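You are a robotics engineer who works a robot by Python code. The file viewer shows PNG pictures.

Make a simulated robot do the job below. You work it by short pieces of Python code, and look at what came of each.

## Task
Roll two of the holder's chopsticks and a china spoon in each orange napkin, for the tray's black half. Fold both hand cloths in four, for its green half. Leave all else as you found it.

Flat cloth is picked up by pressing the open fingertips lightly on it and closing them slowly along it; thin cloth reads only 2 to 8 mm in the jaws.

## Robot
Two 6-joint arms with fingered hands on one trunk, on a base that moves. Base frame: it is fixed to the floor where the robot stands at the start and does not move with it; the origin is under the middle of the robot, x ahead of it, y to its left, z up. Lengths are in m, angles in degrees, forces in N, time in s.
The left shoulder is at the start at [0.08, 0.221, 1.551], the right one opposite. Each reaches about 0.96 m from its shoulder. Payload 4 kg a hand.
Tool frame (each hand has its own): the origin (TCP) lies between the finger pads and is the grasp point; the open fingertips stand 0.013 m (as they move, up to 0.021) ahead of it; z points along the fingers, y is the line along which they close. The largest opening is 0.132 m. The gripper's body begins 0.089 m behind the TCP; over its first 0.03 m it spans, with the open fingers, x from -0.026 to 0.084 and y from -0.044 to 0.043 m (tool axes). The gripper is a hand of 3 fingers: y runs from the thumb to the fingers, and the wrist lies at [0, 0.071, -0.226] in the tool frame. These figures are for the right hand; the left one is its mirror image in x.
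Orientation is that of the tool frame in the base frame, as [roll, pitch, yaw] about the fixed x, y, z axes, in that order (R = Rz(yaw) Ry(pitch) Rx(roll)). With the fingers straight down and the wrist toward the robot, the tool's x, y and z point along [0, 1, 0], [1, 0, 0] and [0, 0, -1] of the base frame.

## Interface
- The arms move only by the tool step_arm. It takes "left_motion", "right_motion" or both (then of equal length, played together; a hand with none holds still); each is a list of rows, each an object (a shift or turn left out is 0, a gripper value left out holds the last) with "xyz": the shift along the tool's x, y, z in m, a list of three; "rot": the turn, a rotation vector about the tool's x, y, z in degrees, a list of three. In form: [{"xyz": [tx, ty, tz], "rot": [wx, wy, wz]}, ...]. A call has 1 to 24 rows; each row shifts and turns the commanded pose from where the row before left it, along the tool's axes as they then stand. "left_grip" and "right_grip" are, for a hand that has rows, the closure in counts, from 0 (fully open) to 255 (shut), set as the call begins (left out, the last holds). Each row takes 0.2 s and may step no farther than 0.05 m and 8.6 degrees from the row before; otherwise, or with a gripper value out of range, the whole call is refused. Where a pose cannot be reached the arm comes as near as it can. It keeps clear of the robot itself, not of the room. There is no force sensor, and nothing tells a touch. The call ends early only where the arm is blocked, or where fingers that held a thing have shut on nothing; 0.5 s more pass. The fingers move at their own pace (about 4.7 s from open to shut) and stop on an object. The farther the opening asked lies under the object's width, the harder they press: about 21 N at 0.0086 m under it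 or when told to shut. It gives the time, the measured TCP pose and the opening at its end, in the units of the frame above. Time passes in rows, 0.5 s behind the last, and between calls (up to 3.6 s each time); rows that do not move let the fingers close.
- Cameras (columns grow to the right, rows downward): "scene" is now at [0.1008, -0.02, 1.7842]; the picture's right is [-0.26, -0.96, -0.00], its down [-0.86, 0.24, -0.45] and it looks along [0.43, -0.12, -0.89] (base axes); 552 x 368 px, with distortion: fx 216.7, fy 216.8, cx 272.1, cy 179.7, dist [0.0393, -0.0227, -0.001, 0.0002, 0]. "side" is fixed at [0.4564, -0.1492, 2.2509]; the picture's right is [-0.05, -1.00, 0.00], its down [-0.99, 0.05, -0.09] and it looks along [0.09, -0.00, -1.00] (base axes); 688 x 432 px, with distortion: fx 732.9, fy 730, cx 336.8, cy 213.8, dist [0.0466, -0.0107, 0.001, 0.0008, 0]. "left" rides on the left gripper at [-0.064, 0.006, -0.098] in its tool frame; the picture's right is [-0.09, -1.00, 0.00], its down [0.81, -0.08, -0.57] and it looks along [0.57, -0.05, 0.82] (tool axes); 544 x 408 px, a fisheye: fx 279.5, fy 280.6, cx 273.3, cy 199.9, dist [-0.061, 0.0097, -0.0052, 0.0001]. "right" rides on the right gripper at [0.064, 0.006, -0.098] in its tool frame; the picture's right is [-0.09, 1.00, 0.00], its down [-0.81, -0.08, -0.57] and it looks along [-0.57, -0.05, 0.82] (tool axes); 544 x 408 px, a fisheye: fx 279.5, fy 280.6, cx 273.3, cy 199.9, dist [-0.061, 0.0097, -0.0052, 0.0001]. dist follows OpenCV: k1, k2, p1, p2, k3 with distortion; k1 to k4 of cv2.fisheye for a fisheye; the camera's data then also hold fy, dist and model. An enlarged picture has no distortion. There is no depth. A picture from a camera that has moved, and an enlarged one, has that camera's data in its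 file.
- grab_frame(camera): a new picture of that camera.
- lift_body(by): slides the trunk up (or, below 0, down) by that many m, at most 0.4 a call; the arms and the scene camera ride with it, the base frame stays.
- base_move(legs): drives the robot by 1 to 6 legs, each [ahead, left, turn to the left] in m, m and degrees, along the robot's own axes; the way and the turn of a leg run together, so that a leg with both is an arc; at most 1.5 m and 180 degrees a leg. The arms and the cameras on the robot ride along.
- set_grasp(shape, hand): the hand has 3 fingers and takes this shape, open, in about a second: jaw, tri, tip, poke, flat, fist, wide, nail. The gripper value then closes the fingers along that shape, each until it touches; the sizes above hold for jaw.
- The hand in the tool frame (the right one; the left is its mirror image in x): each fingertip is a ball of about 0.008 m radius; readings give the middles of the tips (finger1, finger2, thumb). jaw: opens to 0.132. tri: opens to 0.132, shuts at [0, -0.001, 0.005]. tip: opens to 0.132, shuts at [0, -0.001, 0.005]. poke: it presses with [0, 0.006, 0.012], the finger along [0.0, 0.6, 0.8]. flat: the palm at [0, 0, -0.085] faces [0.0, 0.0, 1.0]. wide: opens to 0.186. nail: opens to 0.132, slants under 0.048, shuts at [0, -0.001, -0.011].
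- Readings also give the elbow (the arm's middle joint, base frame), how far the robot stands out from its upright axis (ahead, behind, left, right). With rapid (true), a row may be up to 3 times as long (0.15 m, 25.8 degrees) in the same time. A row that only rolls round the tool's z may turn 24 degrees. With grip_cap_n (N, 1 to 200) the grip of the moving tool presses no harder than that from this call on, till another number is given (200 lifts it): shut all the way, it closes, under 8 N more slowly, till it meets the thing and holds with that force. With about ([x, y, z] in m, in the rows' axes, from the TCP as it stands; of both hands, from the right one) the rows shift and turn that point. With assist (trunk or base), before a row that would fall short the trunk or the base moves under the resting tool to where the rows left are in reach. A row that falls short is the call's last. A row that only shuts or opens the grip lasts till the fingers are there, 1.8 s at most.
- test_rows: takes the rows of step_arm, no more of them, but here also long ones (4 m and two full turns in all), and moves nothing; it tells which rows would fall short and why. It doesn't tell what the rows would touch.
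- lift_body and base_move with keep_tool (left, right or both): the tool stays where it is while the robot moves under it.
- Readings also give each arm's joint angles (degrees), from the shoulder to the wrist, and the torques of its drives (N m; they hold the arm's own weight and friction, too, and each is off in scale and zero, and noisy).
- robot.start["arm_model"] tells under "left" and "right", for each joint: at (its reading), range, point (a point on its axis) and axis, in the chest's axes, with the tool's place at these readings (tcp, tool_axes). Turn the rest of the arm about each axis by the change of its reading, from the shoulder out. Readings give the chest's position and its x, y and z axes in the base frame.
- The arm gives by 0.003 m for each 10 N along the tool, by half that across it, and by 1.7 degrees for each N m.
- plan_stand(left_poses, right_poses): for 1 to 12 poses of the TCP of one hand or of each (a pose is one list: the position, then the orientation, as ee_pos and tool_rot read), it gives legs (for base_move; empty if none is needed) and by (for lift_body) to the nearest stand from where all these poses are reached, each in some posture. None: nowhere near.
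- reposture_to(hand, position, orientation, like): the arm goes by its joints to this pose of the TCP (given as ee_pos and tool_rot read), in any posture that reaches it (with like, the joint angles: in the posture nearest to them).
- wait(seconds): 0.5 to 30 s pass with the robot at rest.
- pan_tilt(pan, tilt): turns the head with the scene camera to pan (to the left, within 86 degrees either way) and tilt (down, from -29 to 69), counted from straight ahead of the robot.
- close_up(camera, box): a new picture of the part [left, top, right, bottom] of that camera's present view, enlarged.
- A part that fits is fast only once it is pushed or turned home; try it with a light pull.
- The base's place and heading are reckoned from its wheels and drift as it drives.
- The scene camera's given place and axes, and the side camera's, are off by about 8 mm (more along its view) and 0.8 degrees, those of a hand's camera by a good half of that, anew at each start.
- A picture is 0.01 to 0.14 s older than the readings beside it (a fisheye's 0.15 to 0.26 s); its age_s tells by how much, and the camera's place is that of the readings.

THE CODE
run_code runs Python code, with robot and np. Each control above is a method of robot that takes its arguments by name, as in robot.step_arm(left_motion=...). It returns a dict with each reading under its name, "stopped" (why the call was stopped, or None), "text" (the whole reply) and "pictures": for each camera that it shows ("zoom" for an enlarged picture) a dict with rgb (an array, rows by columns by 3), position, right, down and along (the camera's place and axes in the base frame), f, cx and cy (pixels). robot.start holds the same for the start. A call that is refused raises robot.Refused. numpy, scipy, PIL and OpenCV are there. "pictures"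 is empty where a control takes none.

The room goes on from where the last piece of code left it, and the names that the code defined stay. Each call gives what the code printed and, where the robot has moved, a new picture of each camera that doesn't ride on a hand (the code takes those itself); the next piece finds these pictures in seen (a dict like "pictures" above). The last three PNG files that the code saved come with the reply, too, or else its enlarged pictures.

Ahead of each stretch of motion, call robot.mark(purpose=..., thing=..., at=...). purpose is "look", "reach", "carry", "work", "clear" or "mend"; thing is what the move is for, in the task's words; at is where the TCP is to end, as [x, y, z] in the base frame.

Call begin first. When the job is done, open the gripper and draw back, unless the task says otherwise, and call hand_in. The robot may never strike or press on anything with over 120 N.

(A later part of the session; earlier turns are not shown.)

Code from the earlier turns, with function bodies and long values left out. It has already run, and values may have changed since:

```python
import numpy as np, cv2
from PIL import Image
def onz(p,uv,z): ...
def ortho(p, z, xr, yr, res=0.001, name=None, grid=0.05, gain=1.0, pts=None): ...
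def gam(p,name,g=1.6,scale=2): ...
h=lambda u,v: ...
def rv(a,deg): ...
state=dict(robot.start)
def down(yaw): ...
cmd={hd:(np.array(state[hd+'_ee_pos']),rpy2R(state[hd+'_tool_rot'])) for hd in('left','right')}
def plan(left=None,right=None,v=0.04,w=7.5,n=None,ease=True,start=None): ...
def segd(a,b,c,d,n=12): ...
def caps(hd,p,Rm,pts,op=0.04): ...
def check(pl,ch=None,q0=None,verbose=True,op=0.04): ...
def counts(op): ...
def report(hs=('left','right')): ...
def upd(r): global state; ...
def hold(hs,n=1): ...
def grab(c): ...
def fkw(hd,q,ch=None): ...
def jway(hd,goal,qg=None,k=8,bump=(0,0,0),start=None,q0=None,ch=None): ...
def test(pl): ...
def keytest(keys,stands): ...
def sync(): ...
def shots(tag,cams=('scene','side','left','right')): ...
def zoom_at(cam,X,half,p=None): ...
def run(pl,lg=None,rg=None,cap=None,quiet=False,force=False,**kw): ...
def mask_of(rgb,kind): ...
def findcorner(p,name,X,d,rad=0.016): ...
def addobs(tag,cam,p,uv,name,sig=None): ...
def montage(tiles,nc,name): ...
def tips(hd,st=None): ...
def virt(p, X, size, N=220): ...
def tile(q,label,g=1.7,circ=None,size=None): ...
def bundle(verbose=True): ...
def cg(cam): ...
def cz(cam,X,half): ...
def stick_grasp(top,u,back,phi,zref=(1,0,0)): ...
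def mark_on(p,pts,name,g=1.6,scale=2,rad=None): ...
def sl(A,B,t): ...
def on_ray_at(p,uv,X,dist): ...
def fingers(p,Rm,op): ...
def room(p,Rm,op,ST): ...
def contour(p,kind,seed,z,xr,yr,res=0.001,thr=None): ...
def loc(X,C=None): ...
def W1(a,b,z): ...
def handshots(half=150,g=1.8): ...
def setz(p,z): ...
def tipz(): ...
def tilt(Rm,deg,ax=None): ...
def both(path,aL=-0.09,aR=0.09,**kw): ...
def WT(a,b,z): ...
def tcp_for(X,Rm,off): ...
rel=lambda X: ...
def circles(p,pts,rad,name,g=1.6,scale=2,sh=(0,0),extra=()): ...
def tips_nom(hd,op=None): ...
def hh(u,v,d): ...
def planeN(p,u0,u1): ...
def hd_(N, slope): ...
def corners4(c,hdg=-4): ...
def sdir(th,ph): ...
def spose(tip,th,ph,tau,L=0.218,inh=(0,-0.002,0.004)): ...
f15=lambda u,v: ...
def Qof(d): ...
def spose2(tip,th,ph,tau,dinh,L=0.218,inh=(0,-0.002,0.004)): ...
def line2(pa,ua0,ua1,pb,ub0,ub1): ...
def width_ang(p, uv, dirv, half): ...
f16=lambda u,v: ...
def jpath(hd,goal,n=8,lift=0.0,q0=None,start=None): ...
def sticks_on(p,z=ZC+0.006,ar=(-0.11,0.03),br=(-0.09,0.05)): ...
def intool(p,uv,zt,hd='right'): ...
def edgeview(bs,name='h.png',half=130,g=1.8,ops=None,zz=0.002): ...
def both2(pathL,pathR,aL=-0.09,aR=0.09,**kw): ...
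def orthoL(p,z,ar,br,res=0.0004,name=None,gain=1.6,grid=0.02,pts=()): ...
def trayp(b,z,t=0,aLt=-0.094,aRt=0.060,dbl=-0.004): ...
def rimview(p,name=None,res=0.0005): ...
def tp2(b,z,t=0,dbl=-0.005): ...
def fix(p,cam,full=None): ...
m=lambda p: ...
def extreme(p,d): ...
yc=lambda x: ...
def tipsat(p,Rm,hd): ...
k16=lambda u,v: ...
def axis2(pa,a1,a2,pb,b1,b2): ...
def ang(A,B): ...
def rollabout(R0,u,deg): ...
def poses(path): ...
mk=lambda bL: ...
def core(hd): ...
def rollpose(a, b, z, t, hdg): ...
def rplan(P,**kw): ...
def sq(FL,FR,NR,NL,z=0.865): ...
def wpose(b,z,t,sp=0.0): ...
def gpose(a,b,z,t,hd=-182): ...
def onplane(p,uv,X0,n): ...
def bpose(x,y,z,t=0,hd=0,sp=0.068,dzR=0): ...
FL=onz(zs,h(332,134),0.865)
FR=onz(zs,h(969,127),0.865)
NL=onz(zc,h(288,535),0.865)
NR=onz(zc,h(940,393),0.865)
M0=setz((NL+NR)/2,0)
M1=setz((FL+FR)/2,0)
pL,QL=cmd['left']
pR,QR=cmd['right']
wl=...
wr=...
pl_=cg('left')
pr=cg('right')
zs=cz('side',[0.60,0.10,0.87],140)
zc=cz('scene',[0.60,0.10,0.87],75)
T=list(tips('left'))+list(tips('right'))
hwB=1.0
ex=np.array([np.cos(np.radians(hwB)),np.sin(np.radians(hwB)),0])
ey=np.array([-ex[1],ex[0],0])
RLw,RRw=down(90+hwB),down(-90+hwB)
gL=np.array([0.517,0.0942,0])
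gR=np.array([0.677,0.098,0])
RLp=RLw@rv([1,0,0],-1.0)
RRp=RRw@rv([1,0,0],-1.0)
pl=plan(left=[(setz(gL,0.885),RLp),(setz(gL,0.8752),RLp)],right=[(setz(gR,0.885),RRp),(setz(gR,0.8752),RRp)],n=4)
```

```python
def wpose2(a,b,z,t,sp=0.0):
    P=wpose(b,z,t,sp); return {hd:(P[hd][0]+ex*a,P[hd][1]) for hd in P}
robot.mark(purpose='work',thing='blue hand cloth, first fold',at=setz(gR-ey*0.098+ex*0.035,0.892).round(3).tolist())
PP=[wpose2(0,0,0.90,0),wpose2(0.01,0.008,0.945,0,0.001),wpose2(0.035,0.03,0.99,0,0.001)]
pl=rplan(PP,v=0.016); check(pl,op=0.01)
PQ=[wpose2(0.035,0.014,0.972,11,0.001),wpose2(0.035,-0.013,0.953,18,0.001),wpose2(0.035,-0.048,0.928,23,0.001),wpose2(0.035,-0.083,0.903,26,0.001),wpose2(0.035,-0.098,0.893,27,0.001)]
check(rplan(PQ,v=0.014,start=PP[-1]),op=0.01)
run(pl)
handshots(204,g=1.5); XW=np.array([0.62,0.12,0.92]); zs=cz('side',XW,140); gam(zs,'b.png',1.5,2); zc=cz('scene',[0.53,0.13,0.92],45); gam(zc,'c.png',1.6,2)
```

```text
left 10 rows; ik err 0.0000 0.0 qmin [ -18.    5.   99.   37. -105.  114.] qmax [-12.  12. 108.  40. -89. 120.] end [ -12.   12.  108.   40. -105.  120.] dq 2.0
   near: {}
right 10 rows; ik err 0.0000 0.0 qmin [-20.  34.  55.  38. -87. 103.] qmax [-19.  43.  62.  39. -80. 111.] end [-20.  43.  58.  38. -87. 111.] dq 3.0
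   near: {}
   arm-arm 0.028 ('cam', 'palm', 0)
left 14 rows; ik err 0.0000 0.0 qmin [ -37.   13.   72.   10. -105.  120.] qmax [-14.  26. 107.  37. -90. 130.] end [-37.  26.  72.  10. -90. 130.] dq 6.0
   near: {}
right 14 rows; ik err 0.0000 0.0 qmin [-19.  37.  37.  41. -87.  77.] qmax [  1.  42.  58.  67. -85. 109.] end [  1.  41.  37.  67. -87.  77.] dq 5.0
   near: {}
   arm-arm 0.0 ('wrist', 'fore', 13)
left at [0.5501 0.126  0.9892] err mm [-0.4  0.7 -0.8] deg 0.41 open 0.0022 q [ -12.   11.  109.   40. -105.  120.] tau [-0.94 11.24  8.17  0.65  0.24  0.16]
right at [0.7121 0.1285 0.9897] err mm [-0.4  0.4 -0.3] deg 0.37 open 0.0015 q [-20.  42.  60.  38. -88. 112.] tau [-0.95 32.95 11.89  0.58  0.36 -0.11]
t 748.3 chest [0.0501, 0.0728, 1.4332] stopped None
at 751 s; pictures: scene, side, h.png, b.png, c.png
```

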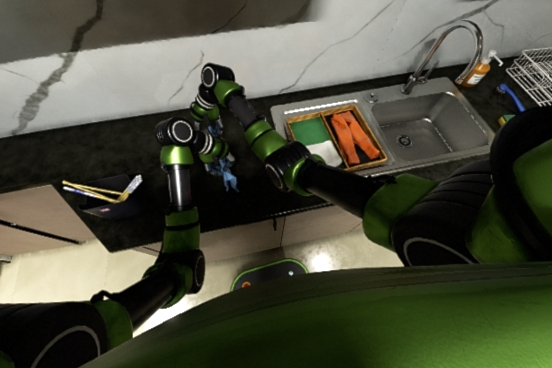

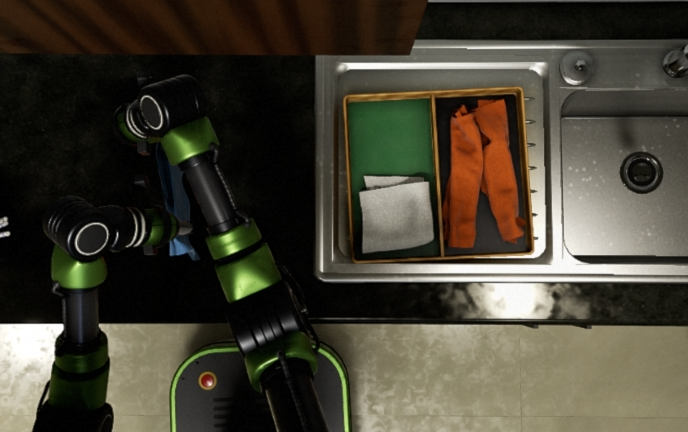

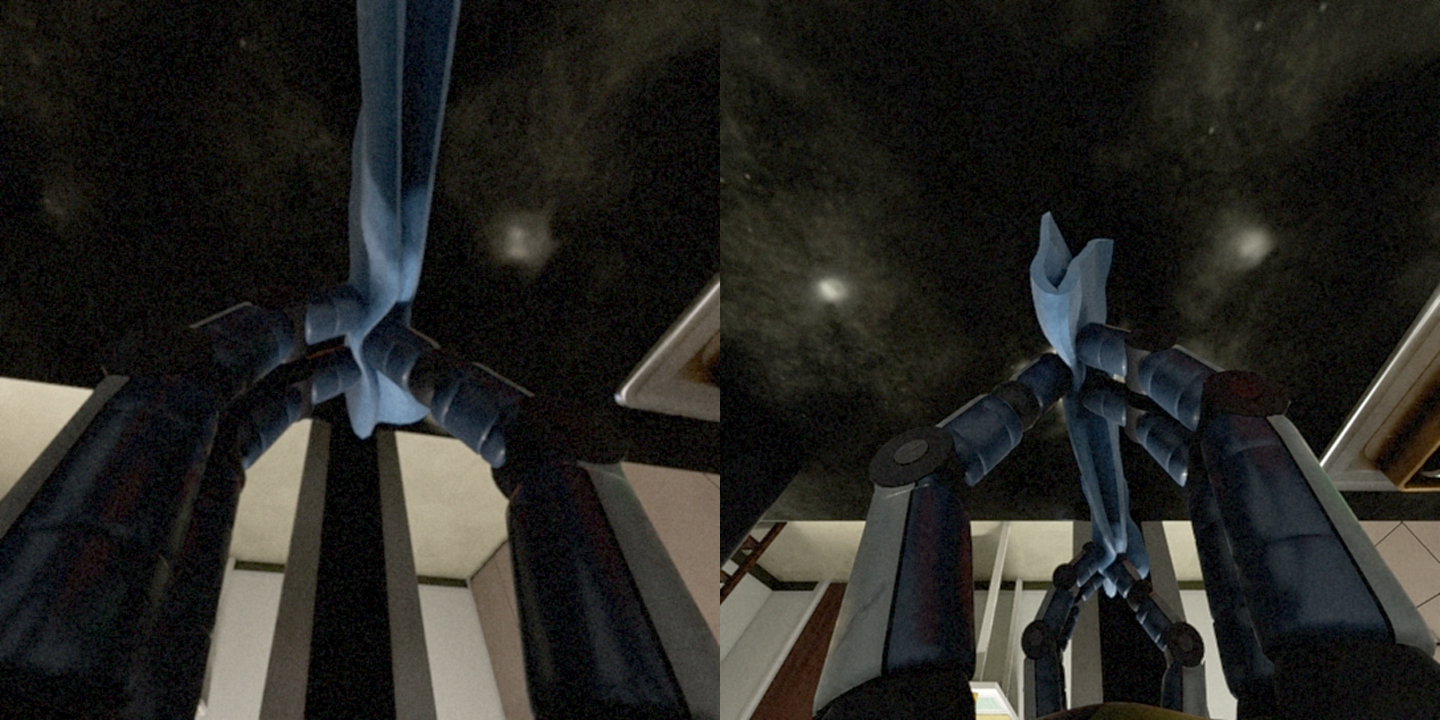

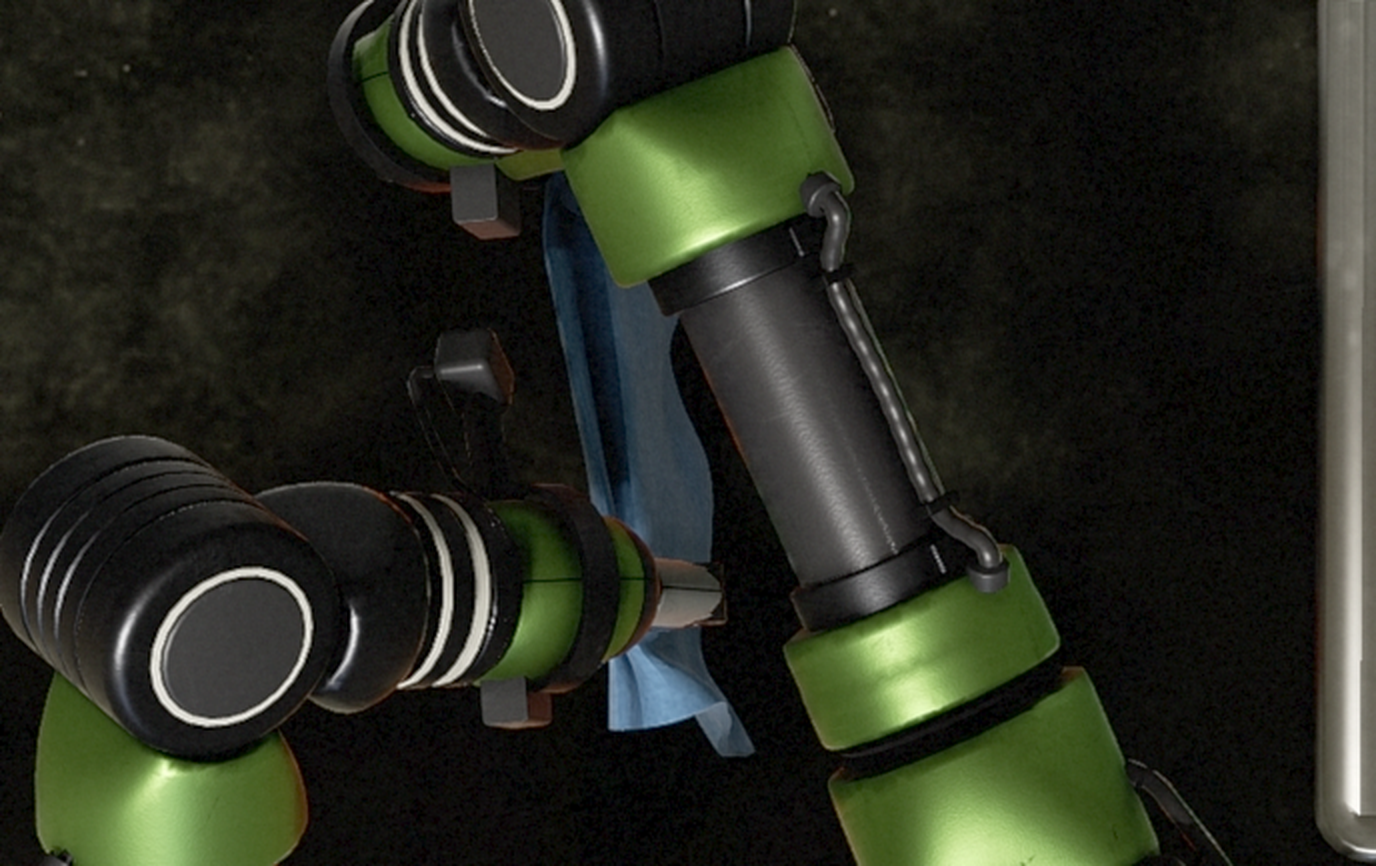

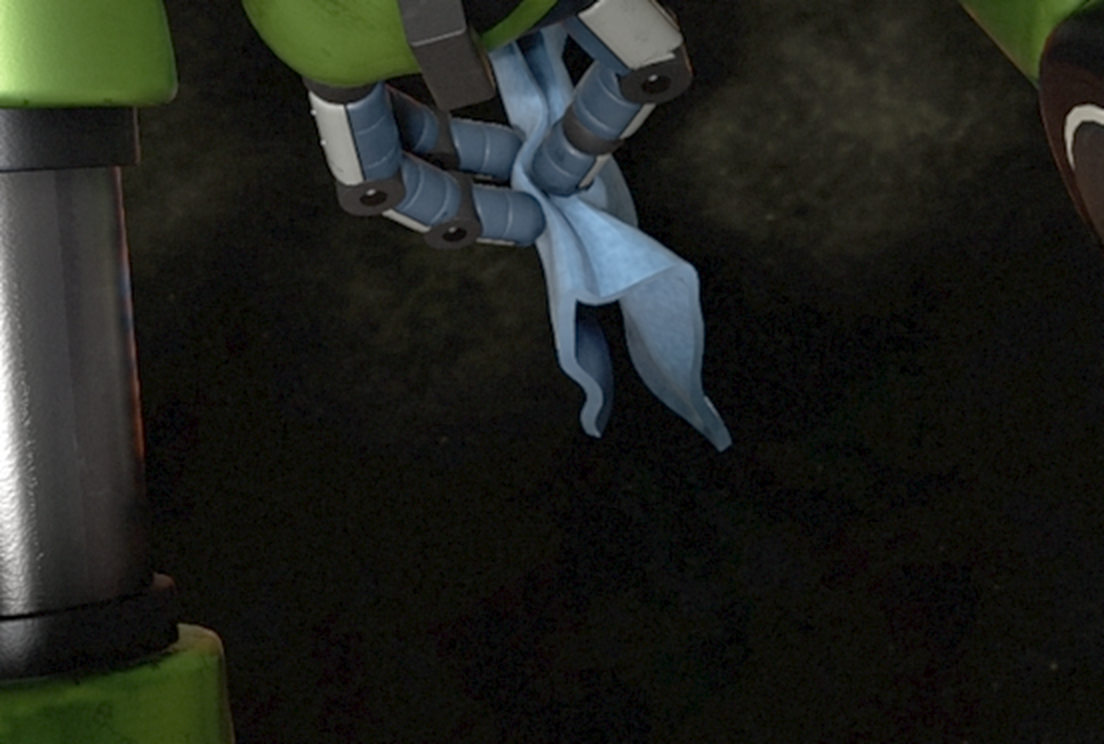

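```python
def wpose3(a,b,z,t,yaw,sp=0.001):
    P=wpose2(a,b,z,t,sp); m=(P['left'][0]+P['right'][0])/2; Rz=rv([0,0,1],yaw)
    return {hd:(m+Rz@(P[hd][0]-m),Rz@P[hd][1]) for hd in P}
PQ=[wpose3(0.036,0.028,0.984,5,-3),wpose3(0.035,0.012,0.970,12,-5),wpose3(0.033,-0.014,0.951,18,-5.5),wpose3(0.03,-0.048,0.927,22,-5.5),wpose3(0.027,-0.083,0.903,25,-5.5),wpose3(0.025,-0.099,0.893,26,-5.5)]
pl=rplan(PQ,v=0.014); check(pl,op=0.01)
PR=[wpose3(0.023,-0.122,0.896,23,-5.5)]
check(rplan(PR,n=3,start=PQ[-1]),op=0.04)
```

```text
left 15 rows; ik err 0.0000 0.0 qmin [ -37.   13.   78.   12. -107.  117.] qmax [-13.  23. 107.  38. -92. 125.] end [-37.  23.  78.  12. -92. 125.] dq 5.0
   near: {}
right 15 rows; ik err 0.0000 0.0 qmin [-19.  32.  51.  40. -86.  85.] qmax [  1.  42.  63.  66. -82. 111.] end [  1.  33.  51.  66. -85.  85.] dq 4.0
   near: {}
   arm-arm 0.018 ('wrist', 'fore', 14)
left 3 rows; ik err 0.0000 0.0 qmin [-38.  23.  77.  12. -92. 126.] qmax [-38.  24.  77.  14. -91. 126.] end [-38.  24.  77.  14. -91. 126.] dq 1.0
   near: {}
right 3 rows; ik err 0.0000 0.0 qmin [  2.  32.  52.  63. -88.  86.] qmax [  3.  33.  54.  65. -86.  87.] end [  3.  32.  54.  63. -88.  87.] dq 1.0
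   near: {}
   arm-arm 0.017 ('wrist', 'fore', 2)
at 751 s; pictures: none, as the robot has not moved
```

```python
run(pl)
handshots(204,g=1.5); XW=np.array([0.62,0.06,0.88]); zs=cz('side',XW,140); gam(zs,'b.png',1.5,2); gam(cz('scene',[0.54,0.06,0.88],45),'c.png',1.6,2)
```

```text
left at [0.543  0.004  0.8924] err mm [ 0.   0.1 -0.6] deg 0.42 open 0.0022 q [-37.  22.  79.  11. -93. 125.] tau [-0.75 13.39  8.67  0.3  -0.22  0.31]
right at [ 0.7047 -0.0091  0.8927] err mm [ 0.2 -0.3 -0.3] deg 0.37 open 0.0012 q [  1.  32.  53.  66. -86.  86.] tau [-0.96 29.65 11.62  1.15 -0.04 -0.08]
t 756.3 chest [0.05, 0.0712, 1.4332] stopped None
at 756 s; pictures: scene, side, h.png, b.png, c.png
```

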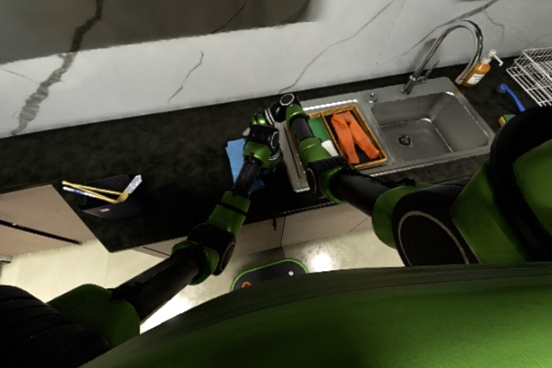

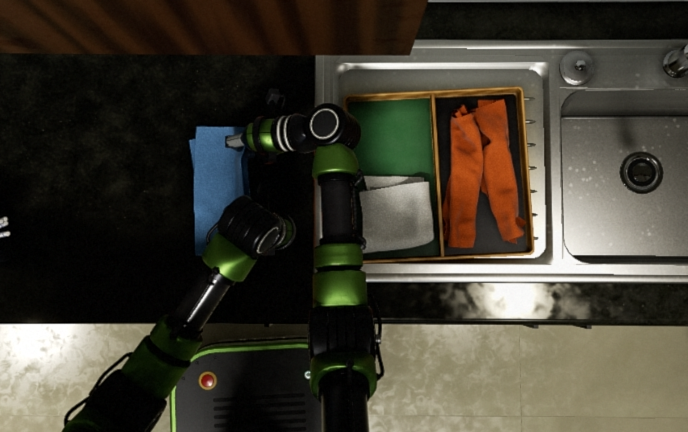

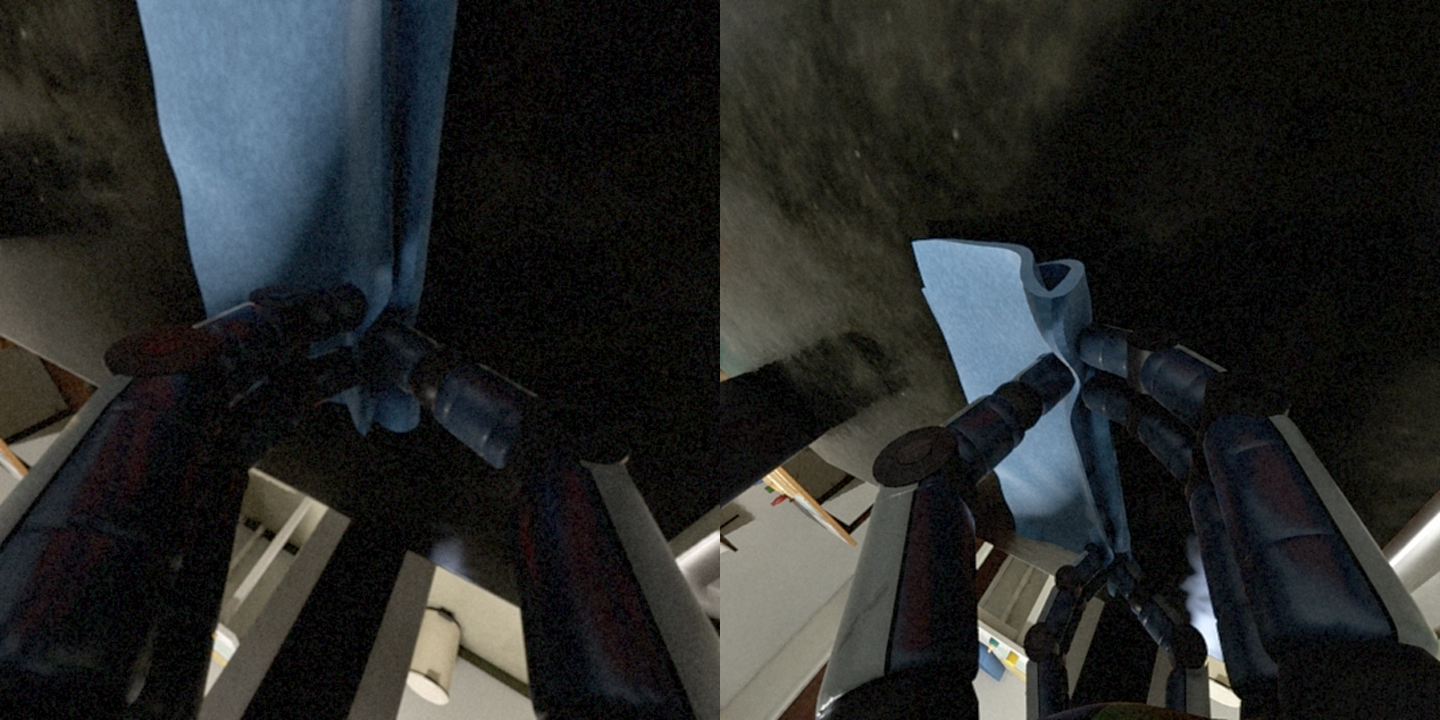

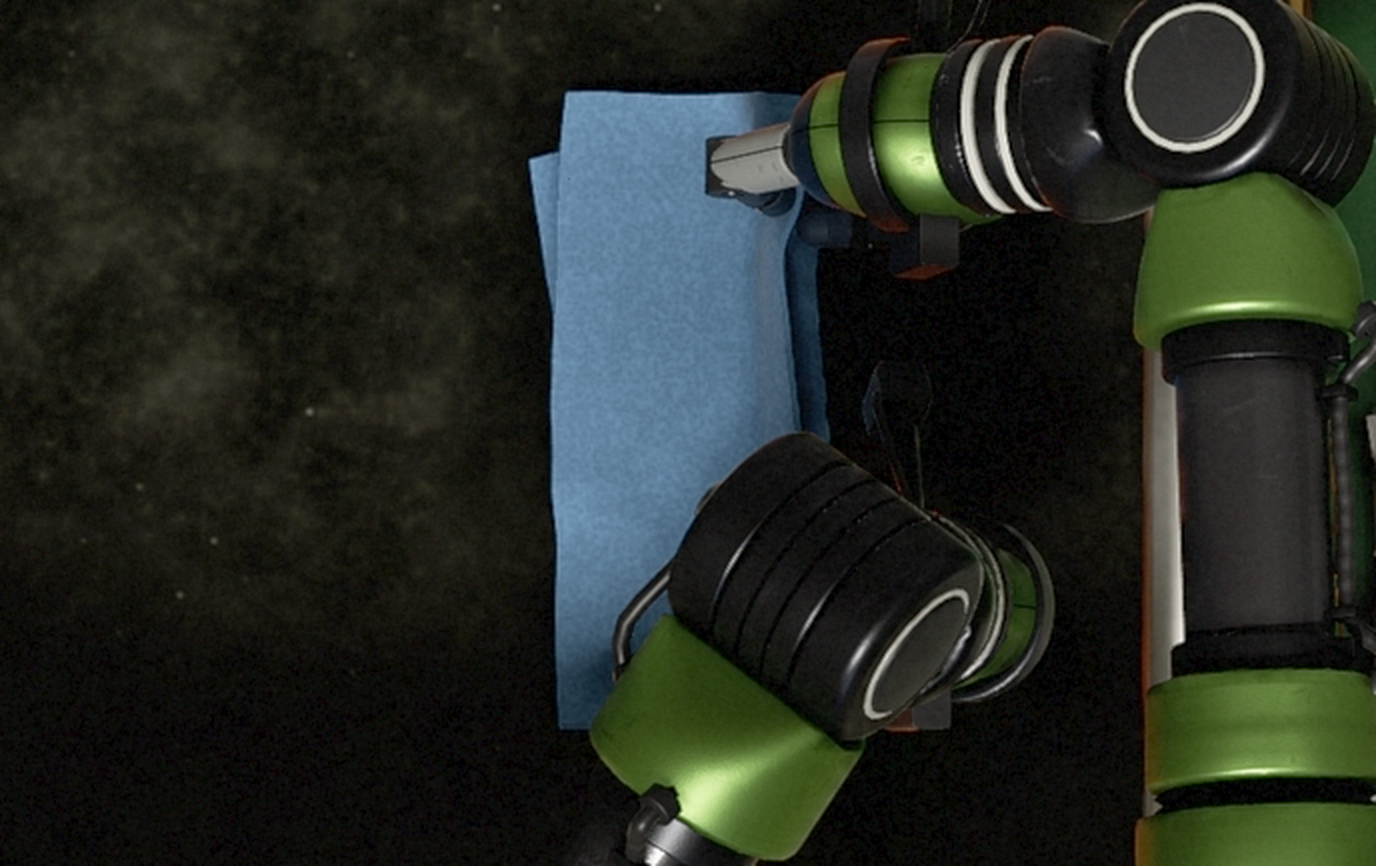

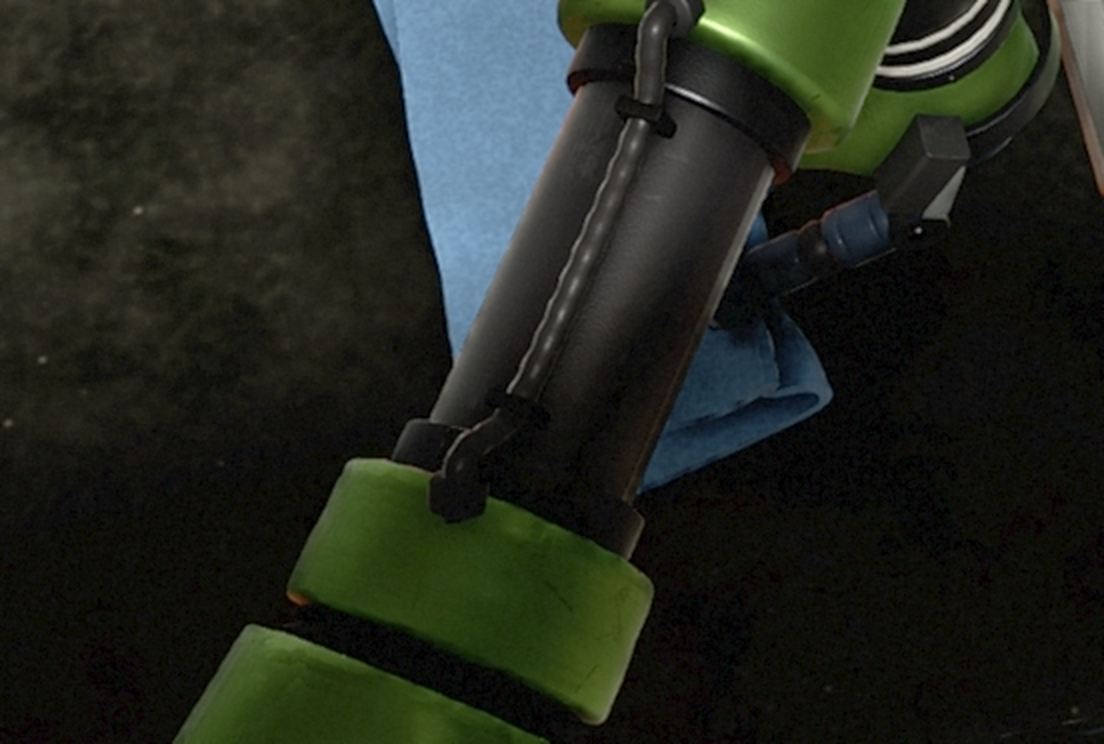

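```python
robot.mark(purpose='clear',thing='blue hand cloth, folded once',at=PR[0]['right'][0].round(3).tolist())
pl=rplan(PR,n=6,ease=False); run(pl,lg=counts(0.04),rg=counts(0.04))
handshots(204,g=1.5); XW=np.array([0.62,0.06,0.88]); zs=cz('side',XW,140); gam(zs,'b.png',1.5,2); zc=cz('scene',[0.54,0.06,0.88],45); gam(zc,'c.png',1.6,2)
```

```text
left at [ 0.5408 -0.0193  0.8957] err mm [-0.6 -0.2 -0.3] deg 0.17 open 0.04 q [-38.  23.  78.  14. -91. 126.] tau [-0.23 15.37  9.58  0.2   0.23  0.08]
right at [ 0.7034 -0.0317  0.896 ] err mm [0.5 0.1 0. ] deg 0.37 open 0.0412 q [  2.  32.  55.  63. -88.  88.] tau [-1.580e+00  2.699e+01  1.103e+01  1.000e+00 -4.500e-01  1.000e-02]
t 758.0 chest [0.0499, 0.0711, 1.4332] stopped None
at 758 s; pictures: scene, side, h.png, b.png, c.png
```

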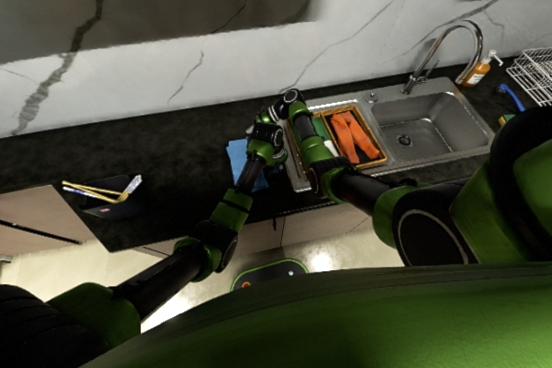

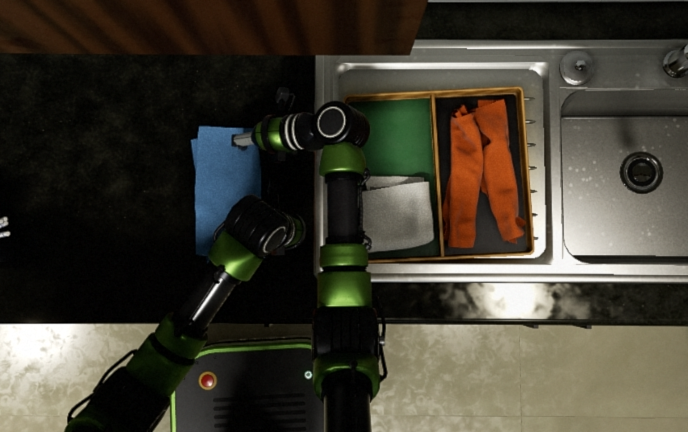

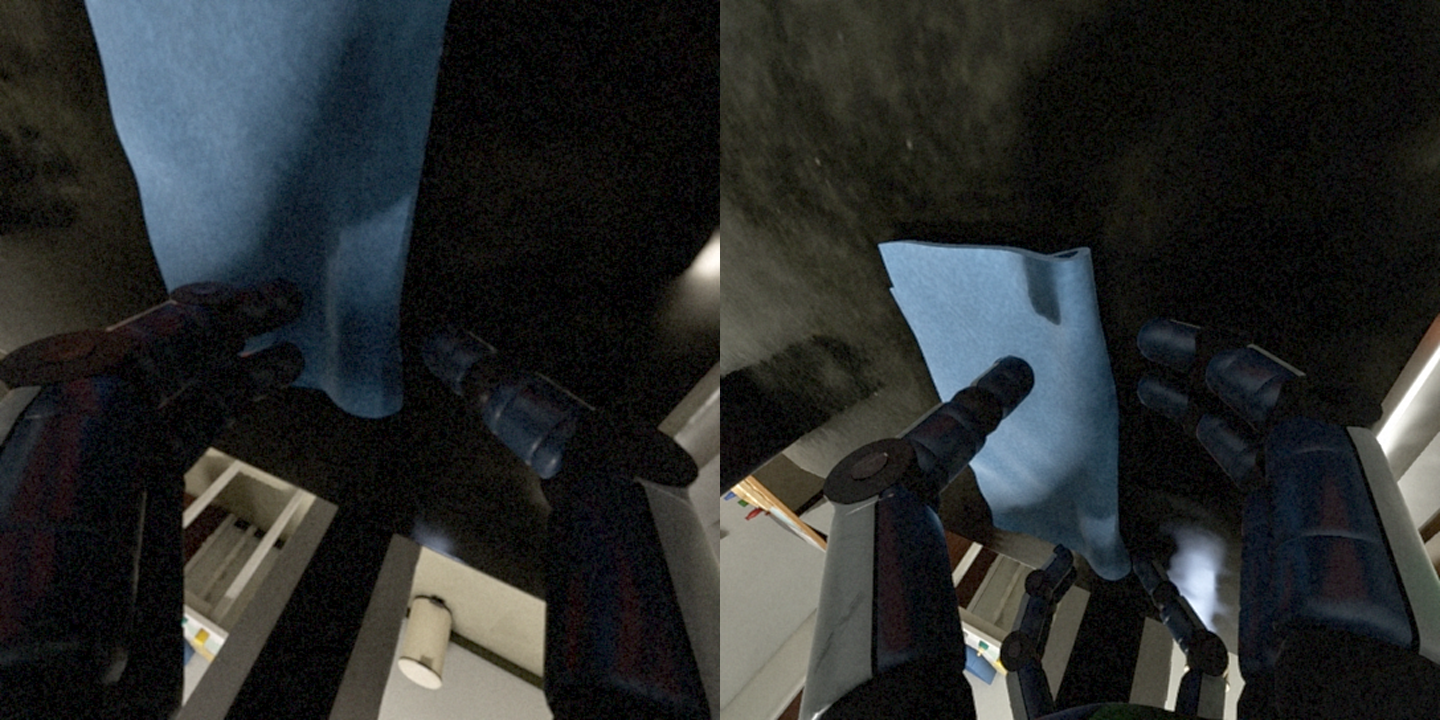

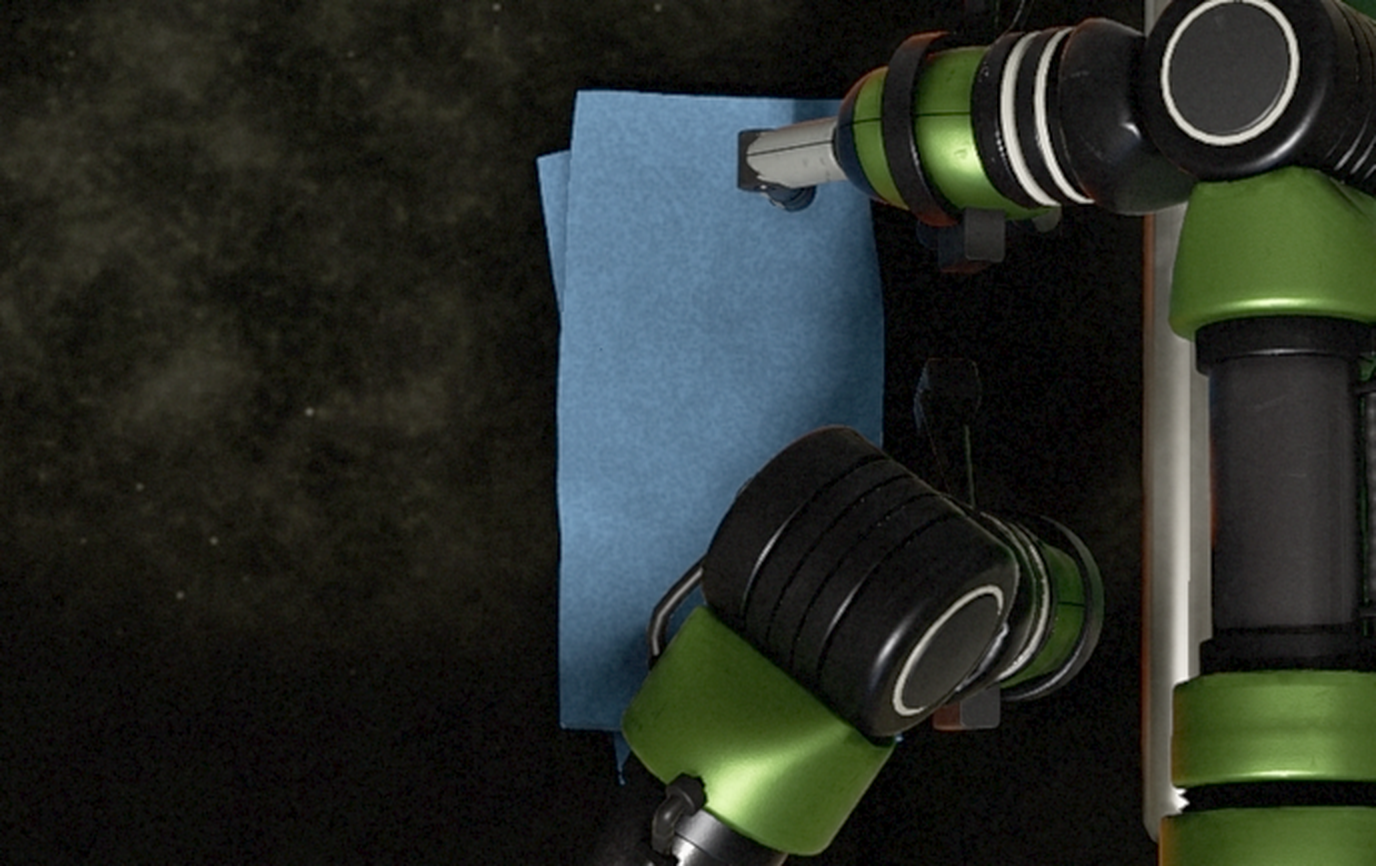

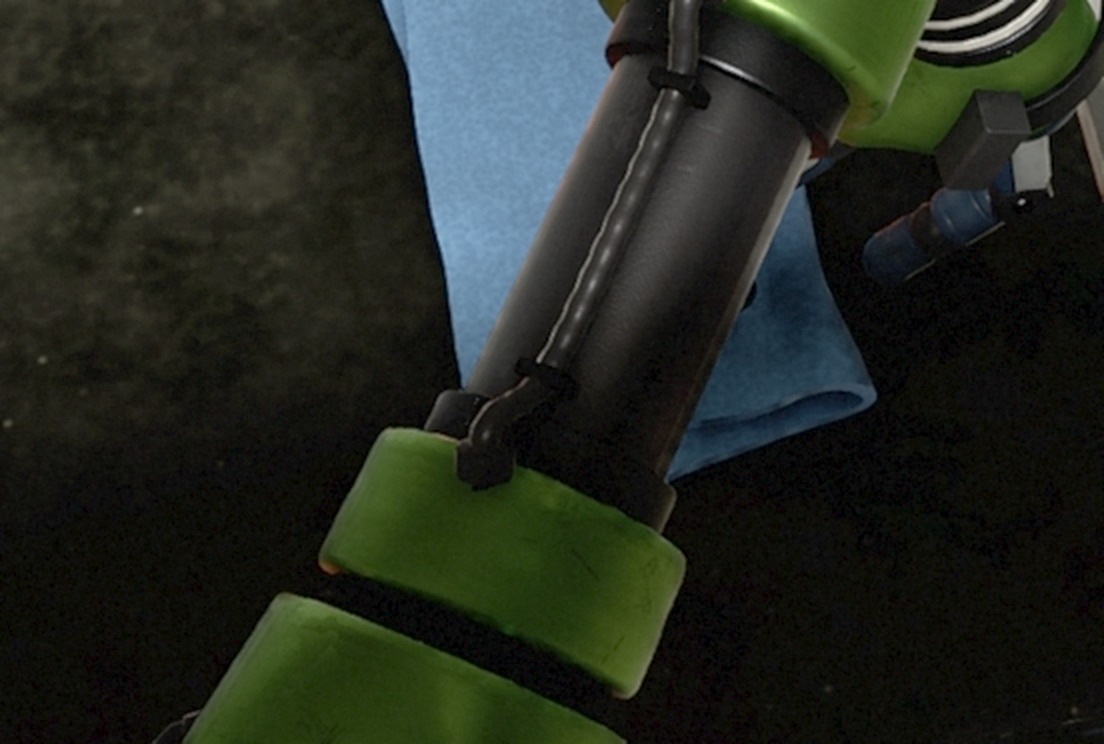

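```python
T1=onz(zs,h(577,91),0.866); B1=onz(zs,h(537,157),0.865); T2=onz(zs,h(560,727),0.866); B2=onz(zs,h(620,783),0.865); print(T1,B1,T2,B2)
pr=cg('right'); pl_=cg('left'); zc=cz('scene',[0.62,0.05,0.87],65)
Image.fromarray(np.hstack([ortho(p,0.866,(0.46,0.78),(-0.06,0.14),res=0.0004,gain=1.6,grid=0.02,pts=[T1,B1,T2,B2]) for p in(zs,zc,pr)])).save('a.png')
```

```text
[0.7505334  0.08185438 0.866     ] [0.72568607 0.09848795 0.865     ] [0.50482487 0.097817   0.866     ] [0.48228722 0.07596326 0.865     ]
at 758 s; pictures: a.png
```

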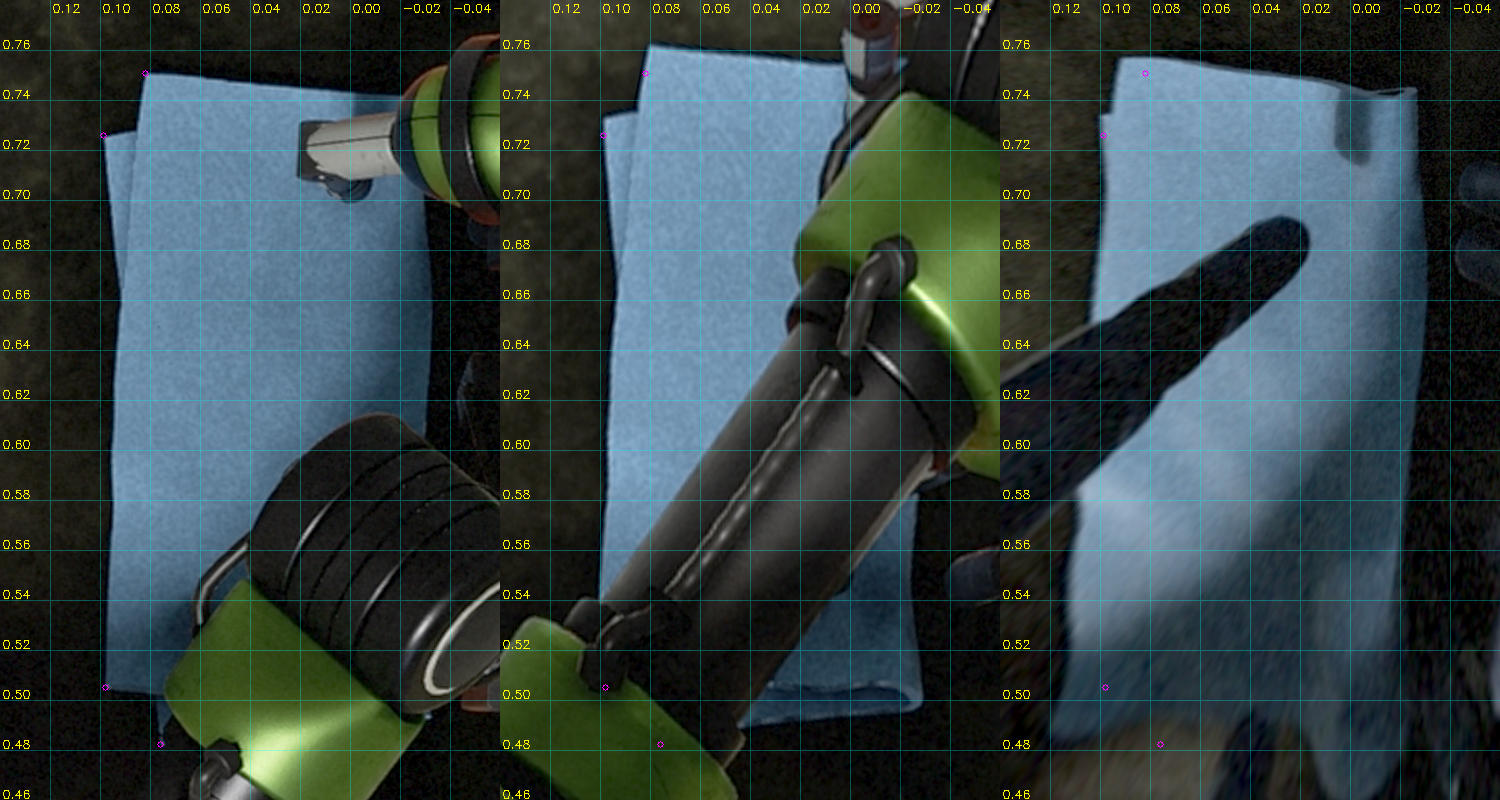

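```python
DRIFT=np.array([0.0,-0.0165,0])
Rth=down(-118)@rv([1,0,0],-10)
thT=np.array(state['right_fingertips'][2]); print(thT)
def thumb_at(X,Rm=None): Rm=Rth if Rm is None else Rm; return (np.array(X)-Rm@thT,Rm)
X0=np.array([0.7495,0.076,0.873])
robot.mark(purpose='mend',thing='blue hand cloth, straighten the upper layer',at=thumb_at(X0)[0].round(3).tolist())
pL,QL=cmd['left']; pR,QR=cmd['right']
wl=[(pL+[0,-0.002,0.025],QL),([0.53,0.08,0.945],down(98)),([0.52,0.21,0.96],down(115))]
wr=[(pR+[0,-0.002,0.02],QR),(np.array([0.725,0.0,0.92]),sl(QR,Rth,0.5)),thumb_at(X0+[0,0,0.03]),thumb_at(X0+[0,0,0.013])]
pl=plan(left=wl,right=wr,n=12); check(pl,op=0.04)
check(plan(right=[thumb_at(X0),thumb_at(X0+[-0.018,0.035,0])],start={'right':wr[-1]}),op=0.04)
run(pl); print(tips('right'))
p=cz('right',tips('right')[2],150); mark_on(p,[setz(t,0.866) for t in tips('right')],'a.png',g=1.4)
zs=cz('side',[0.62,0.06,0.87],140); zc=cz('scene',[0.62,0.05,0.87],65)
Image.fromarray(np.hstack([ortho(p,0.867,(0.46,0.78),(-0.06,0.14),res=0.0004,gain=1.6,grid=0.02,pts=tips('right')) for p in(zs,zc,cg('right'))])).save('b.png')
```

```text
[-0.0003 -0.0288  0.0033]
left 12 rows; ik err 0.0000 0.0 qmin [-38.   1.  78.  14. -95. 127.] qmax [ -2.  24. 117.  35. -92. 129.] end [ -2.   1. 117.  35. -95. 128.] dq 6.0
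   near: {}
right 12 rows; ik err 0.0000 0.0 qmin [-17.  31.  42.  23. -88.  89.] qmax [  3.  44.  62.  63. -66. 129.] end [-17.  44.  42.  23. -66. 128.] dq 5.0
   near: {}
   arm-arm 0.018 ('wrist', 'fore', 0)
right 2 rows; ik err 0.0000 0.0 qmin [-21.  43.  40.  22. -64. 129.] qmax [-18.  44.  42.  23. -64. 132.] end [-21.  43.  42.  22. -64. 132.] dq 3.0
   near: {}
left at [0.5196 0.2102 0.9588] err mm [-0.4  0.2 -1.2] deg 0.47 open 0.04 q [ -2.  -0. 118.  35. -95. 128.] tau [-0.53  7.42  9.27  0.37  0.34  0.07]
right at [0.7371 0.0517 0.8943] err mm [0.4 0.4 0. ] deg 0.44 open 0.0412 q [-17.  43.  44.  23. -67. 129.] tau [-1.65 31.59 11.21  0.34 -0.14  0.05]
t 761.7 chest [0.0498, 0.073, 1.4332] stopped None
[[0.73455521 0.02082636 0.89382817]
 [0.7134548  0.03183258 0.89428219]
 [0.7498209  0.07645742 0.88619637]]
at 762 s; pictures: scene, side, a.png, b.png
```

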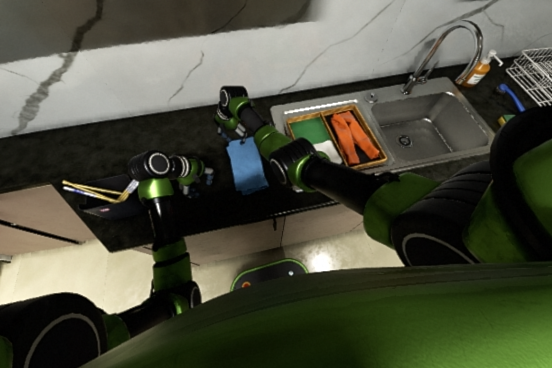

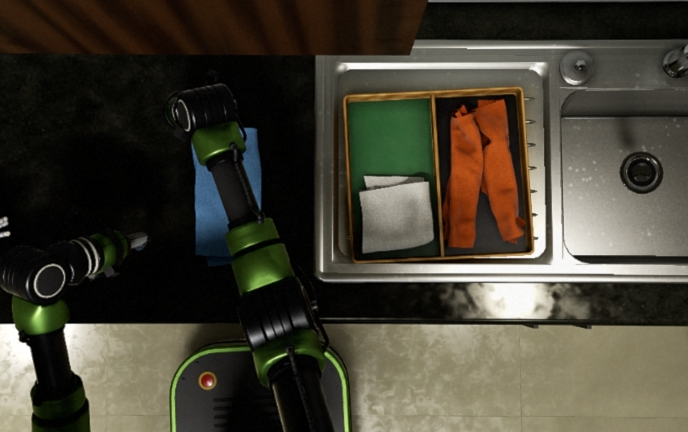

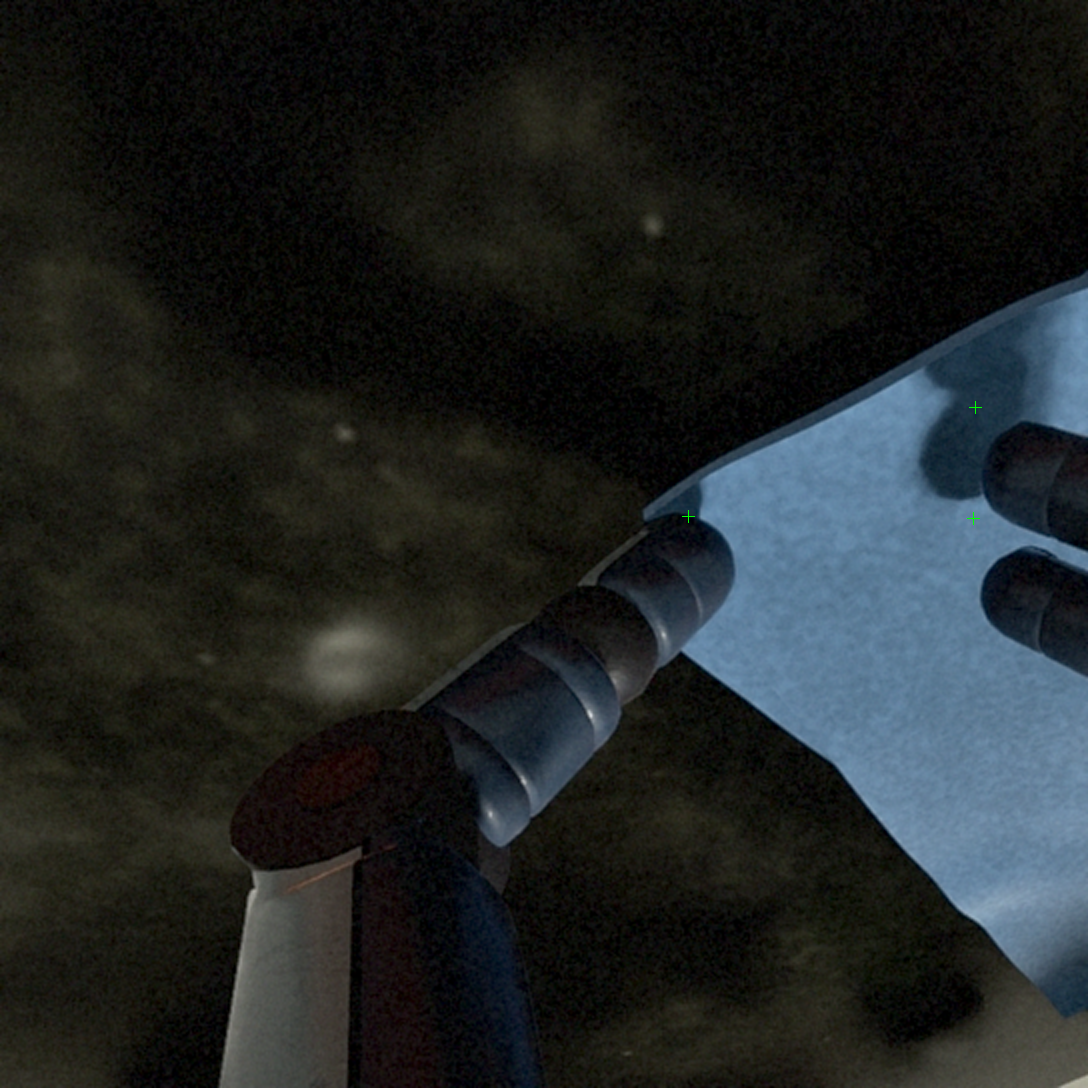

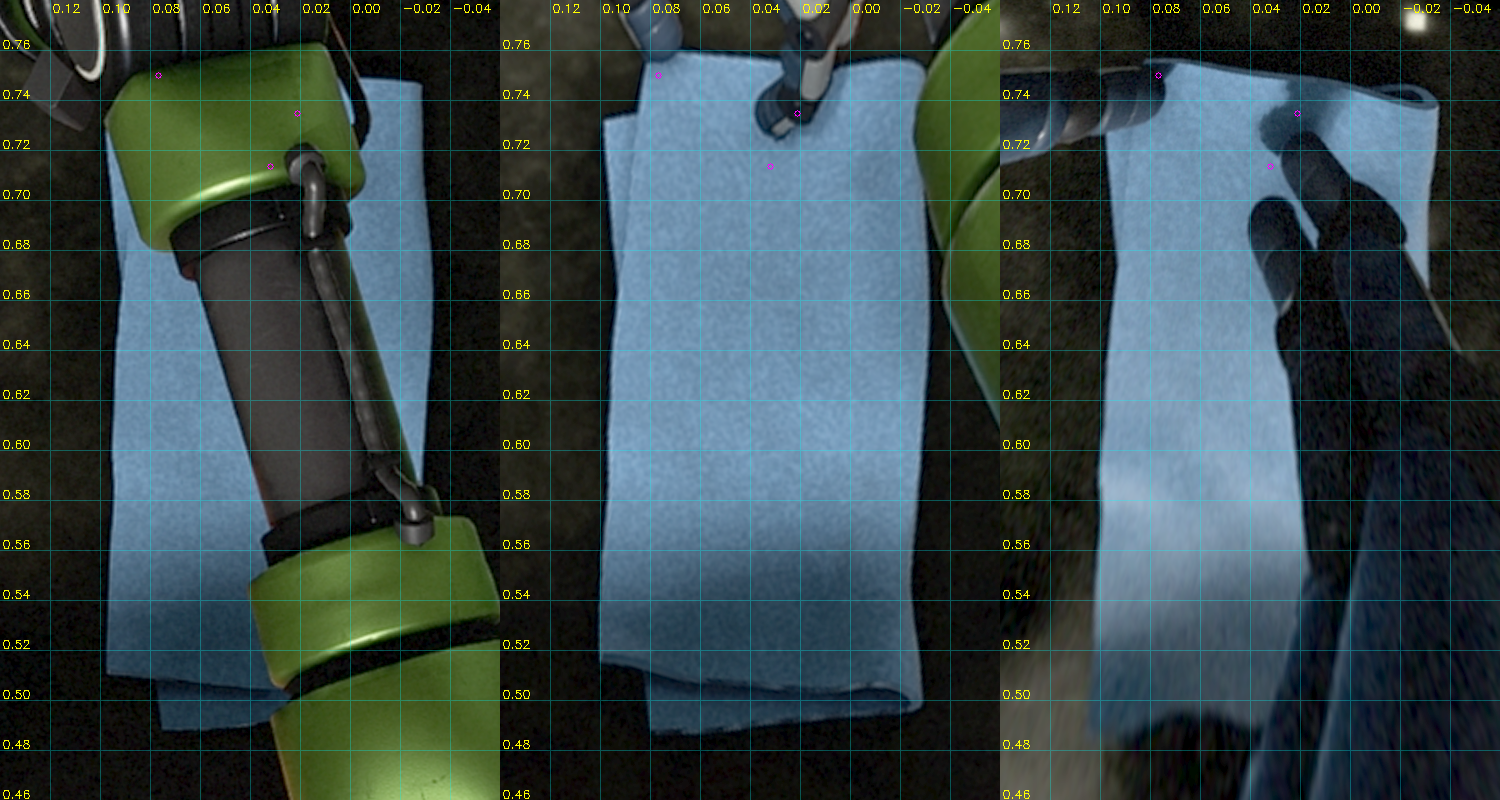

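```python
X0=np.array([0.7487,0.0752,0.8712])
pl=plan(right=[thumb_at(X0)],n=3); pl2=plan(right=[thumb_at(X0+[-0.006,0.018,0])],n=5,start={'right':thumb_at(X0)})
run({'right':pl['right']+pl2['right']}); print(tips('right'))
def look3(name='b.png'):
    global zs,zc
    zs=cz('side',[0.62,0.06,0.87],140); zc=cz('scene',[0.62,0.05,0.87],65)
    Image.fromarray(np.hstack([ortho(p,0.867,(0.46,0.78),(-0.06,0.16),res=0.0004,gain=1.6,grid=0.02,pts=tips('right')) for p in(zs,zc,cg('right'))])).save(name)
look3(); gam(zc,'a.png',1.4,2)
```

```text
right at [0.7311 0.0686 0.8811] err mm [1.2 0.1 1.6] deg 0.20 open 0.0397 q [-19.  43.  41.  23. -64. 129.] tau [-2.65 28.24  8.5   0.45 -0.21  0.12]
t 763.7 chest [0.049, 0.0728, 1.4333] stopped None
[[0.72850305 0.03772918 0.88074174]
 [0.70742034 0.04877368 0.88107141]
 [0.74418866 0.09193816 0.87323189]]
at 764 s; pictures: scene, side, b.png, a.png
```

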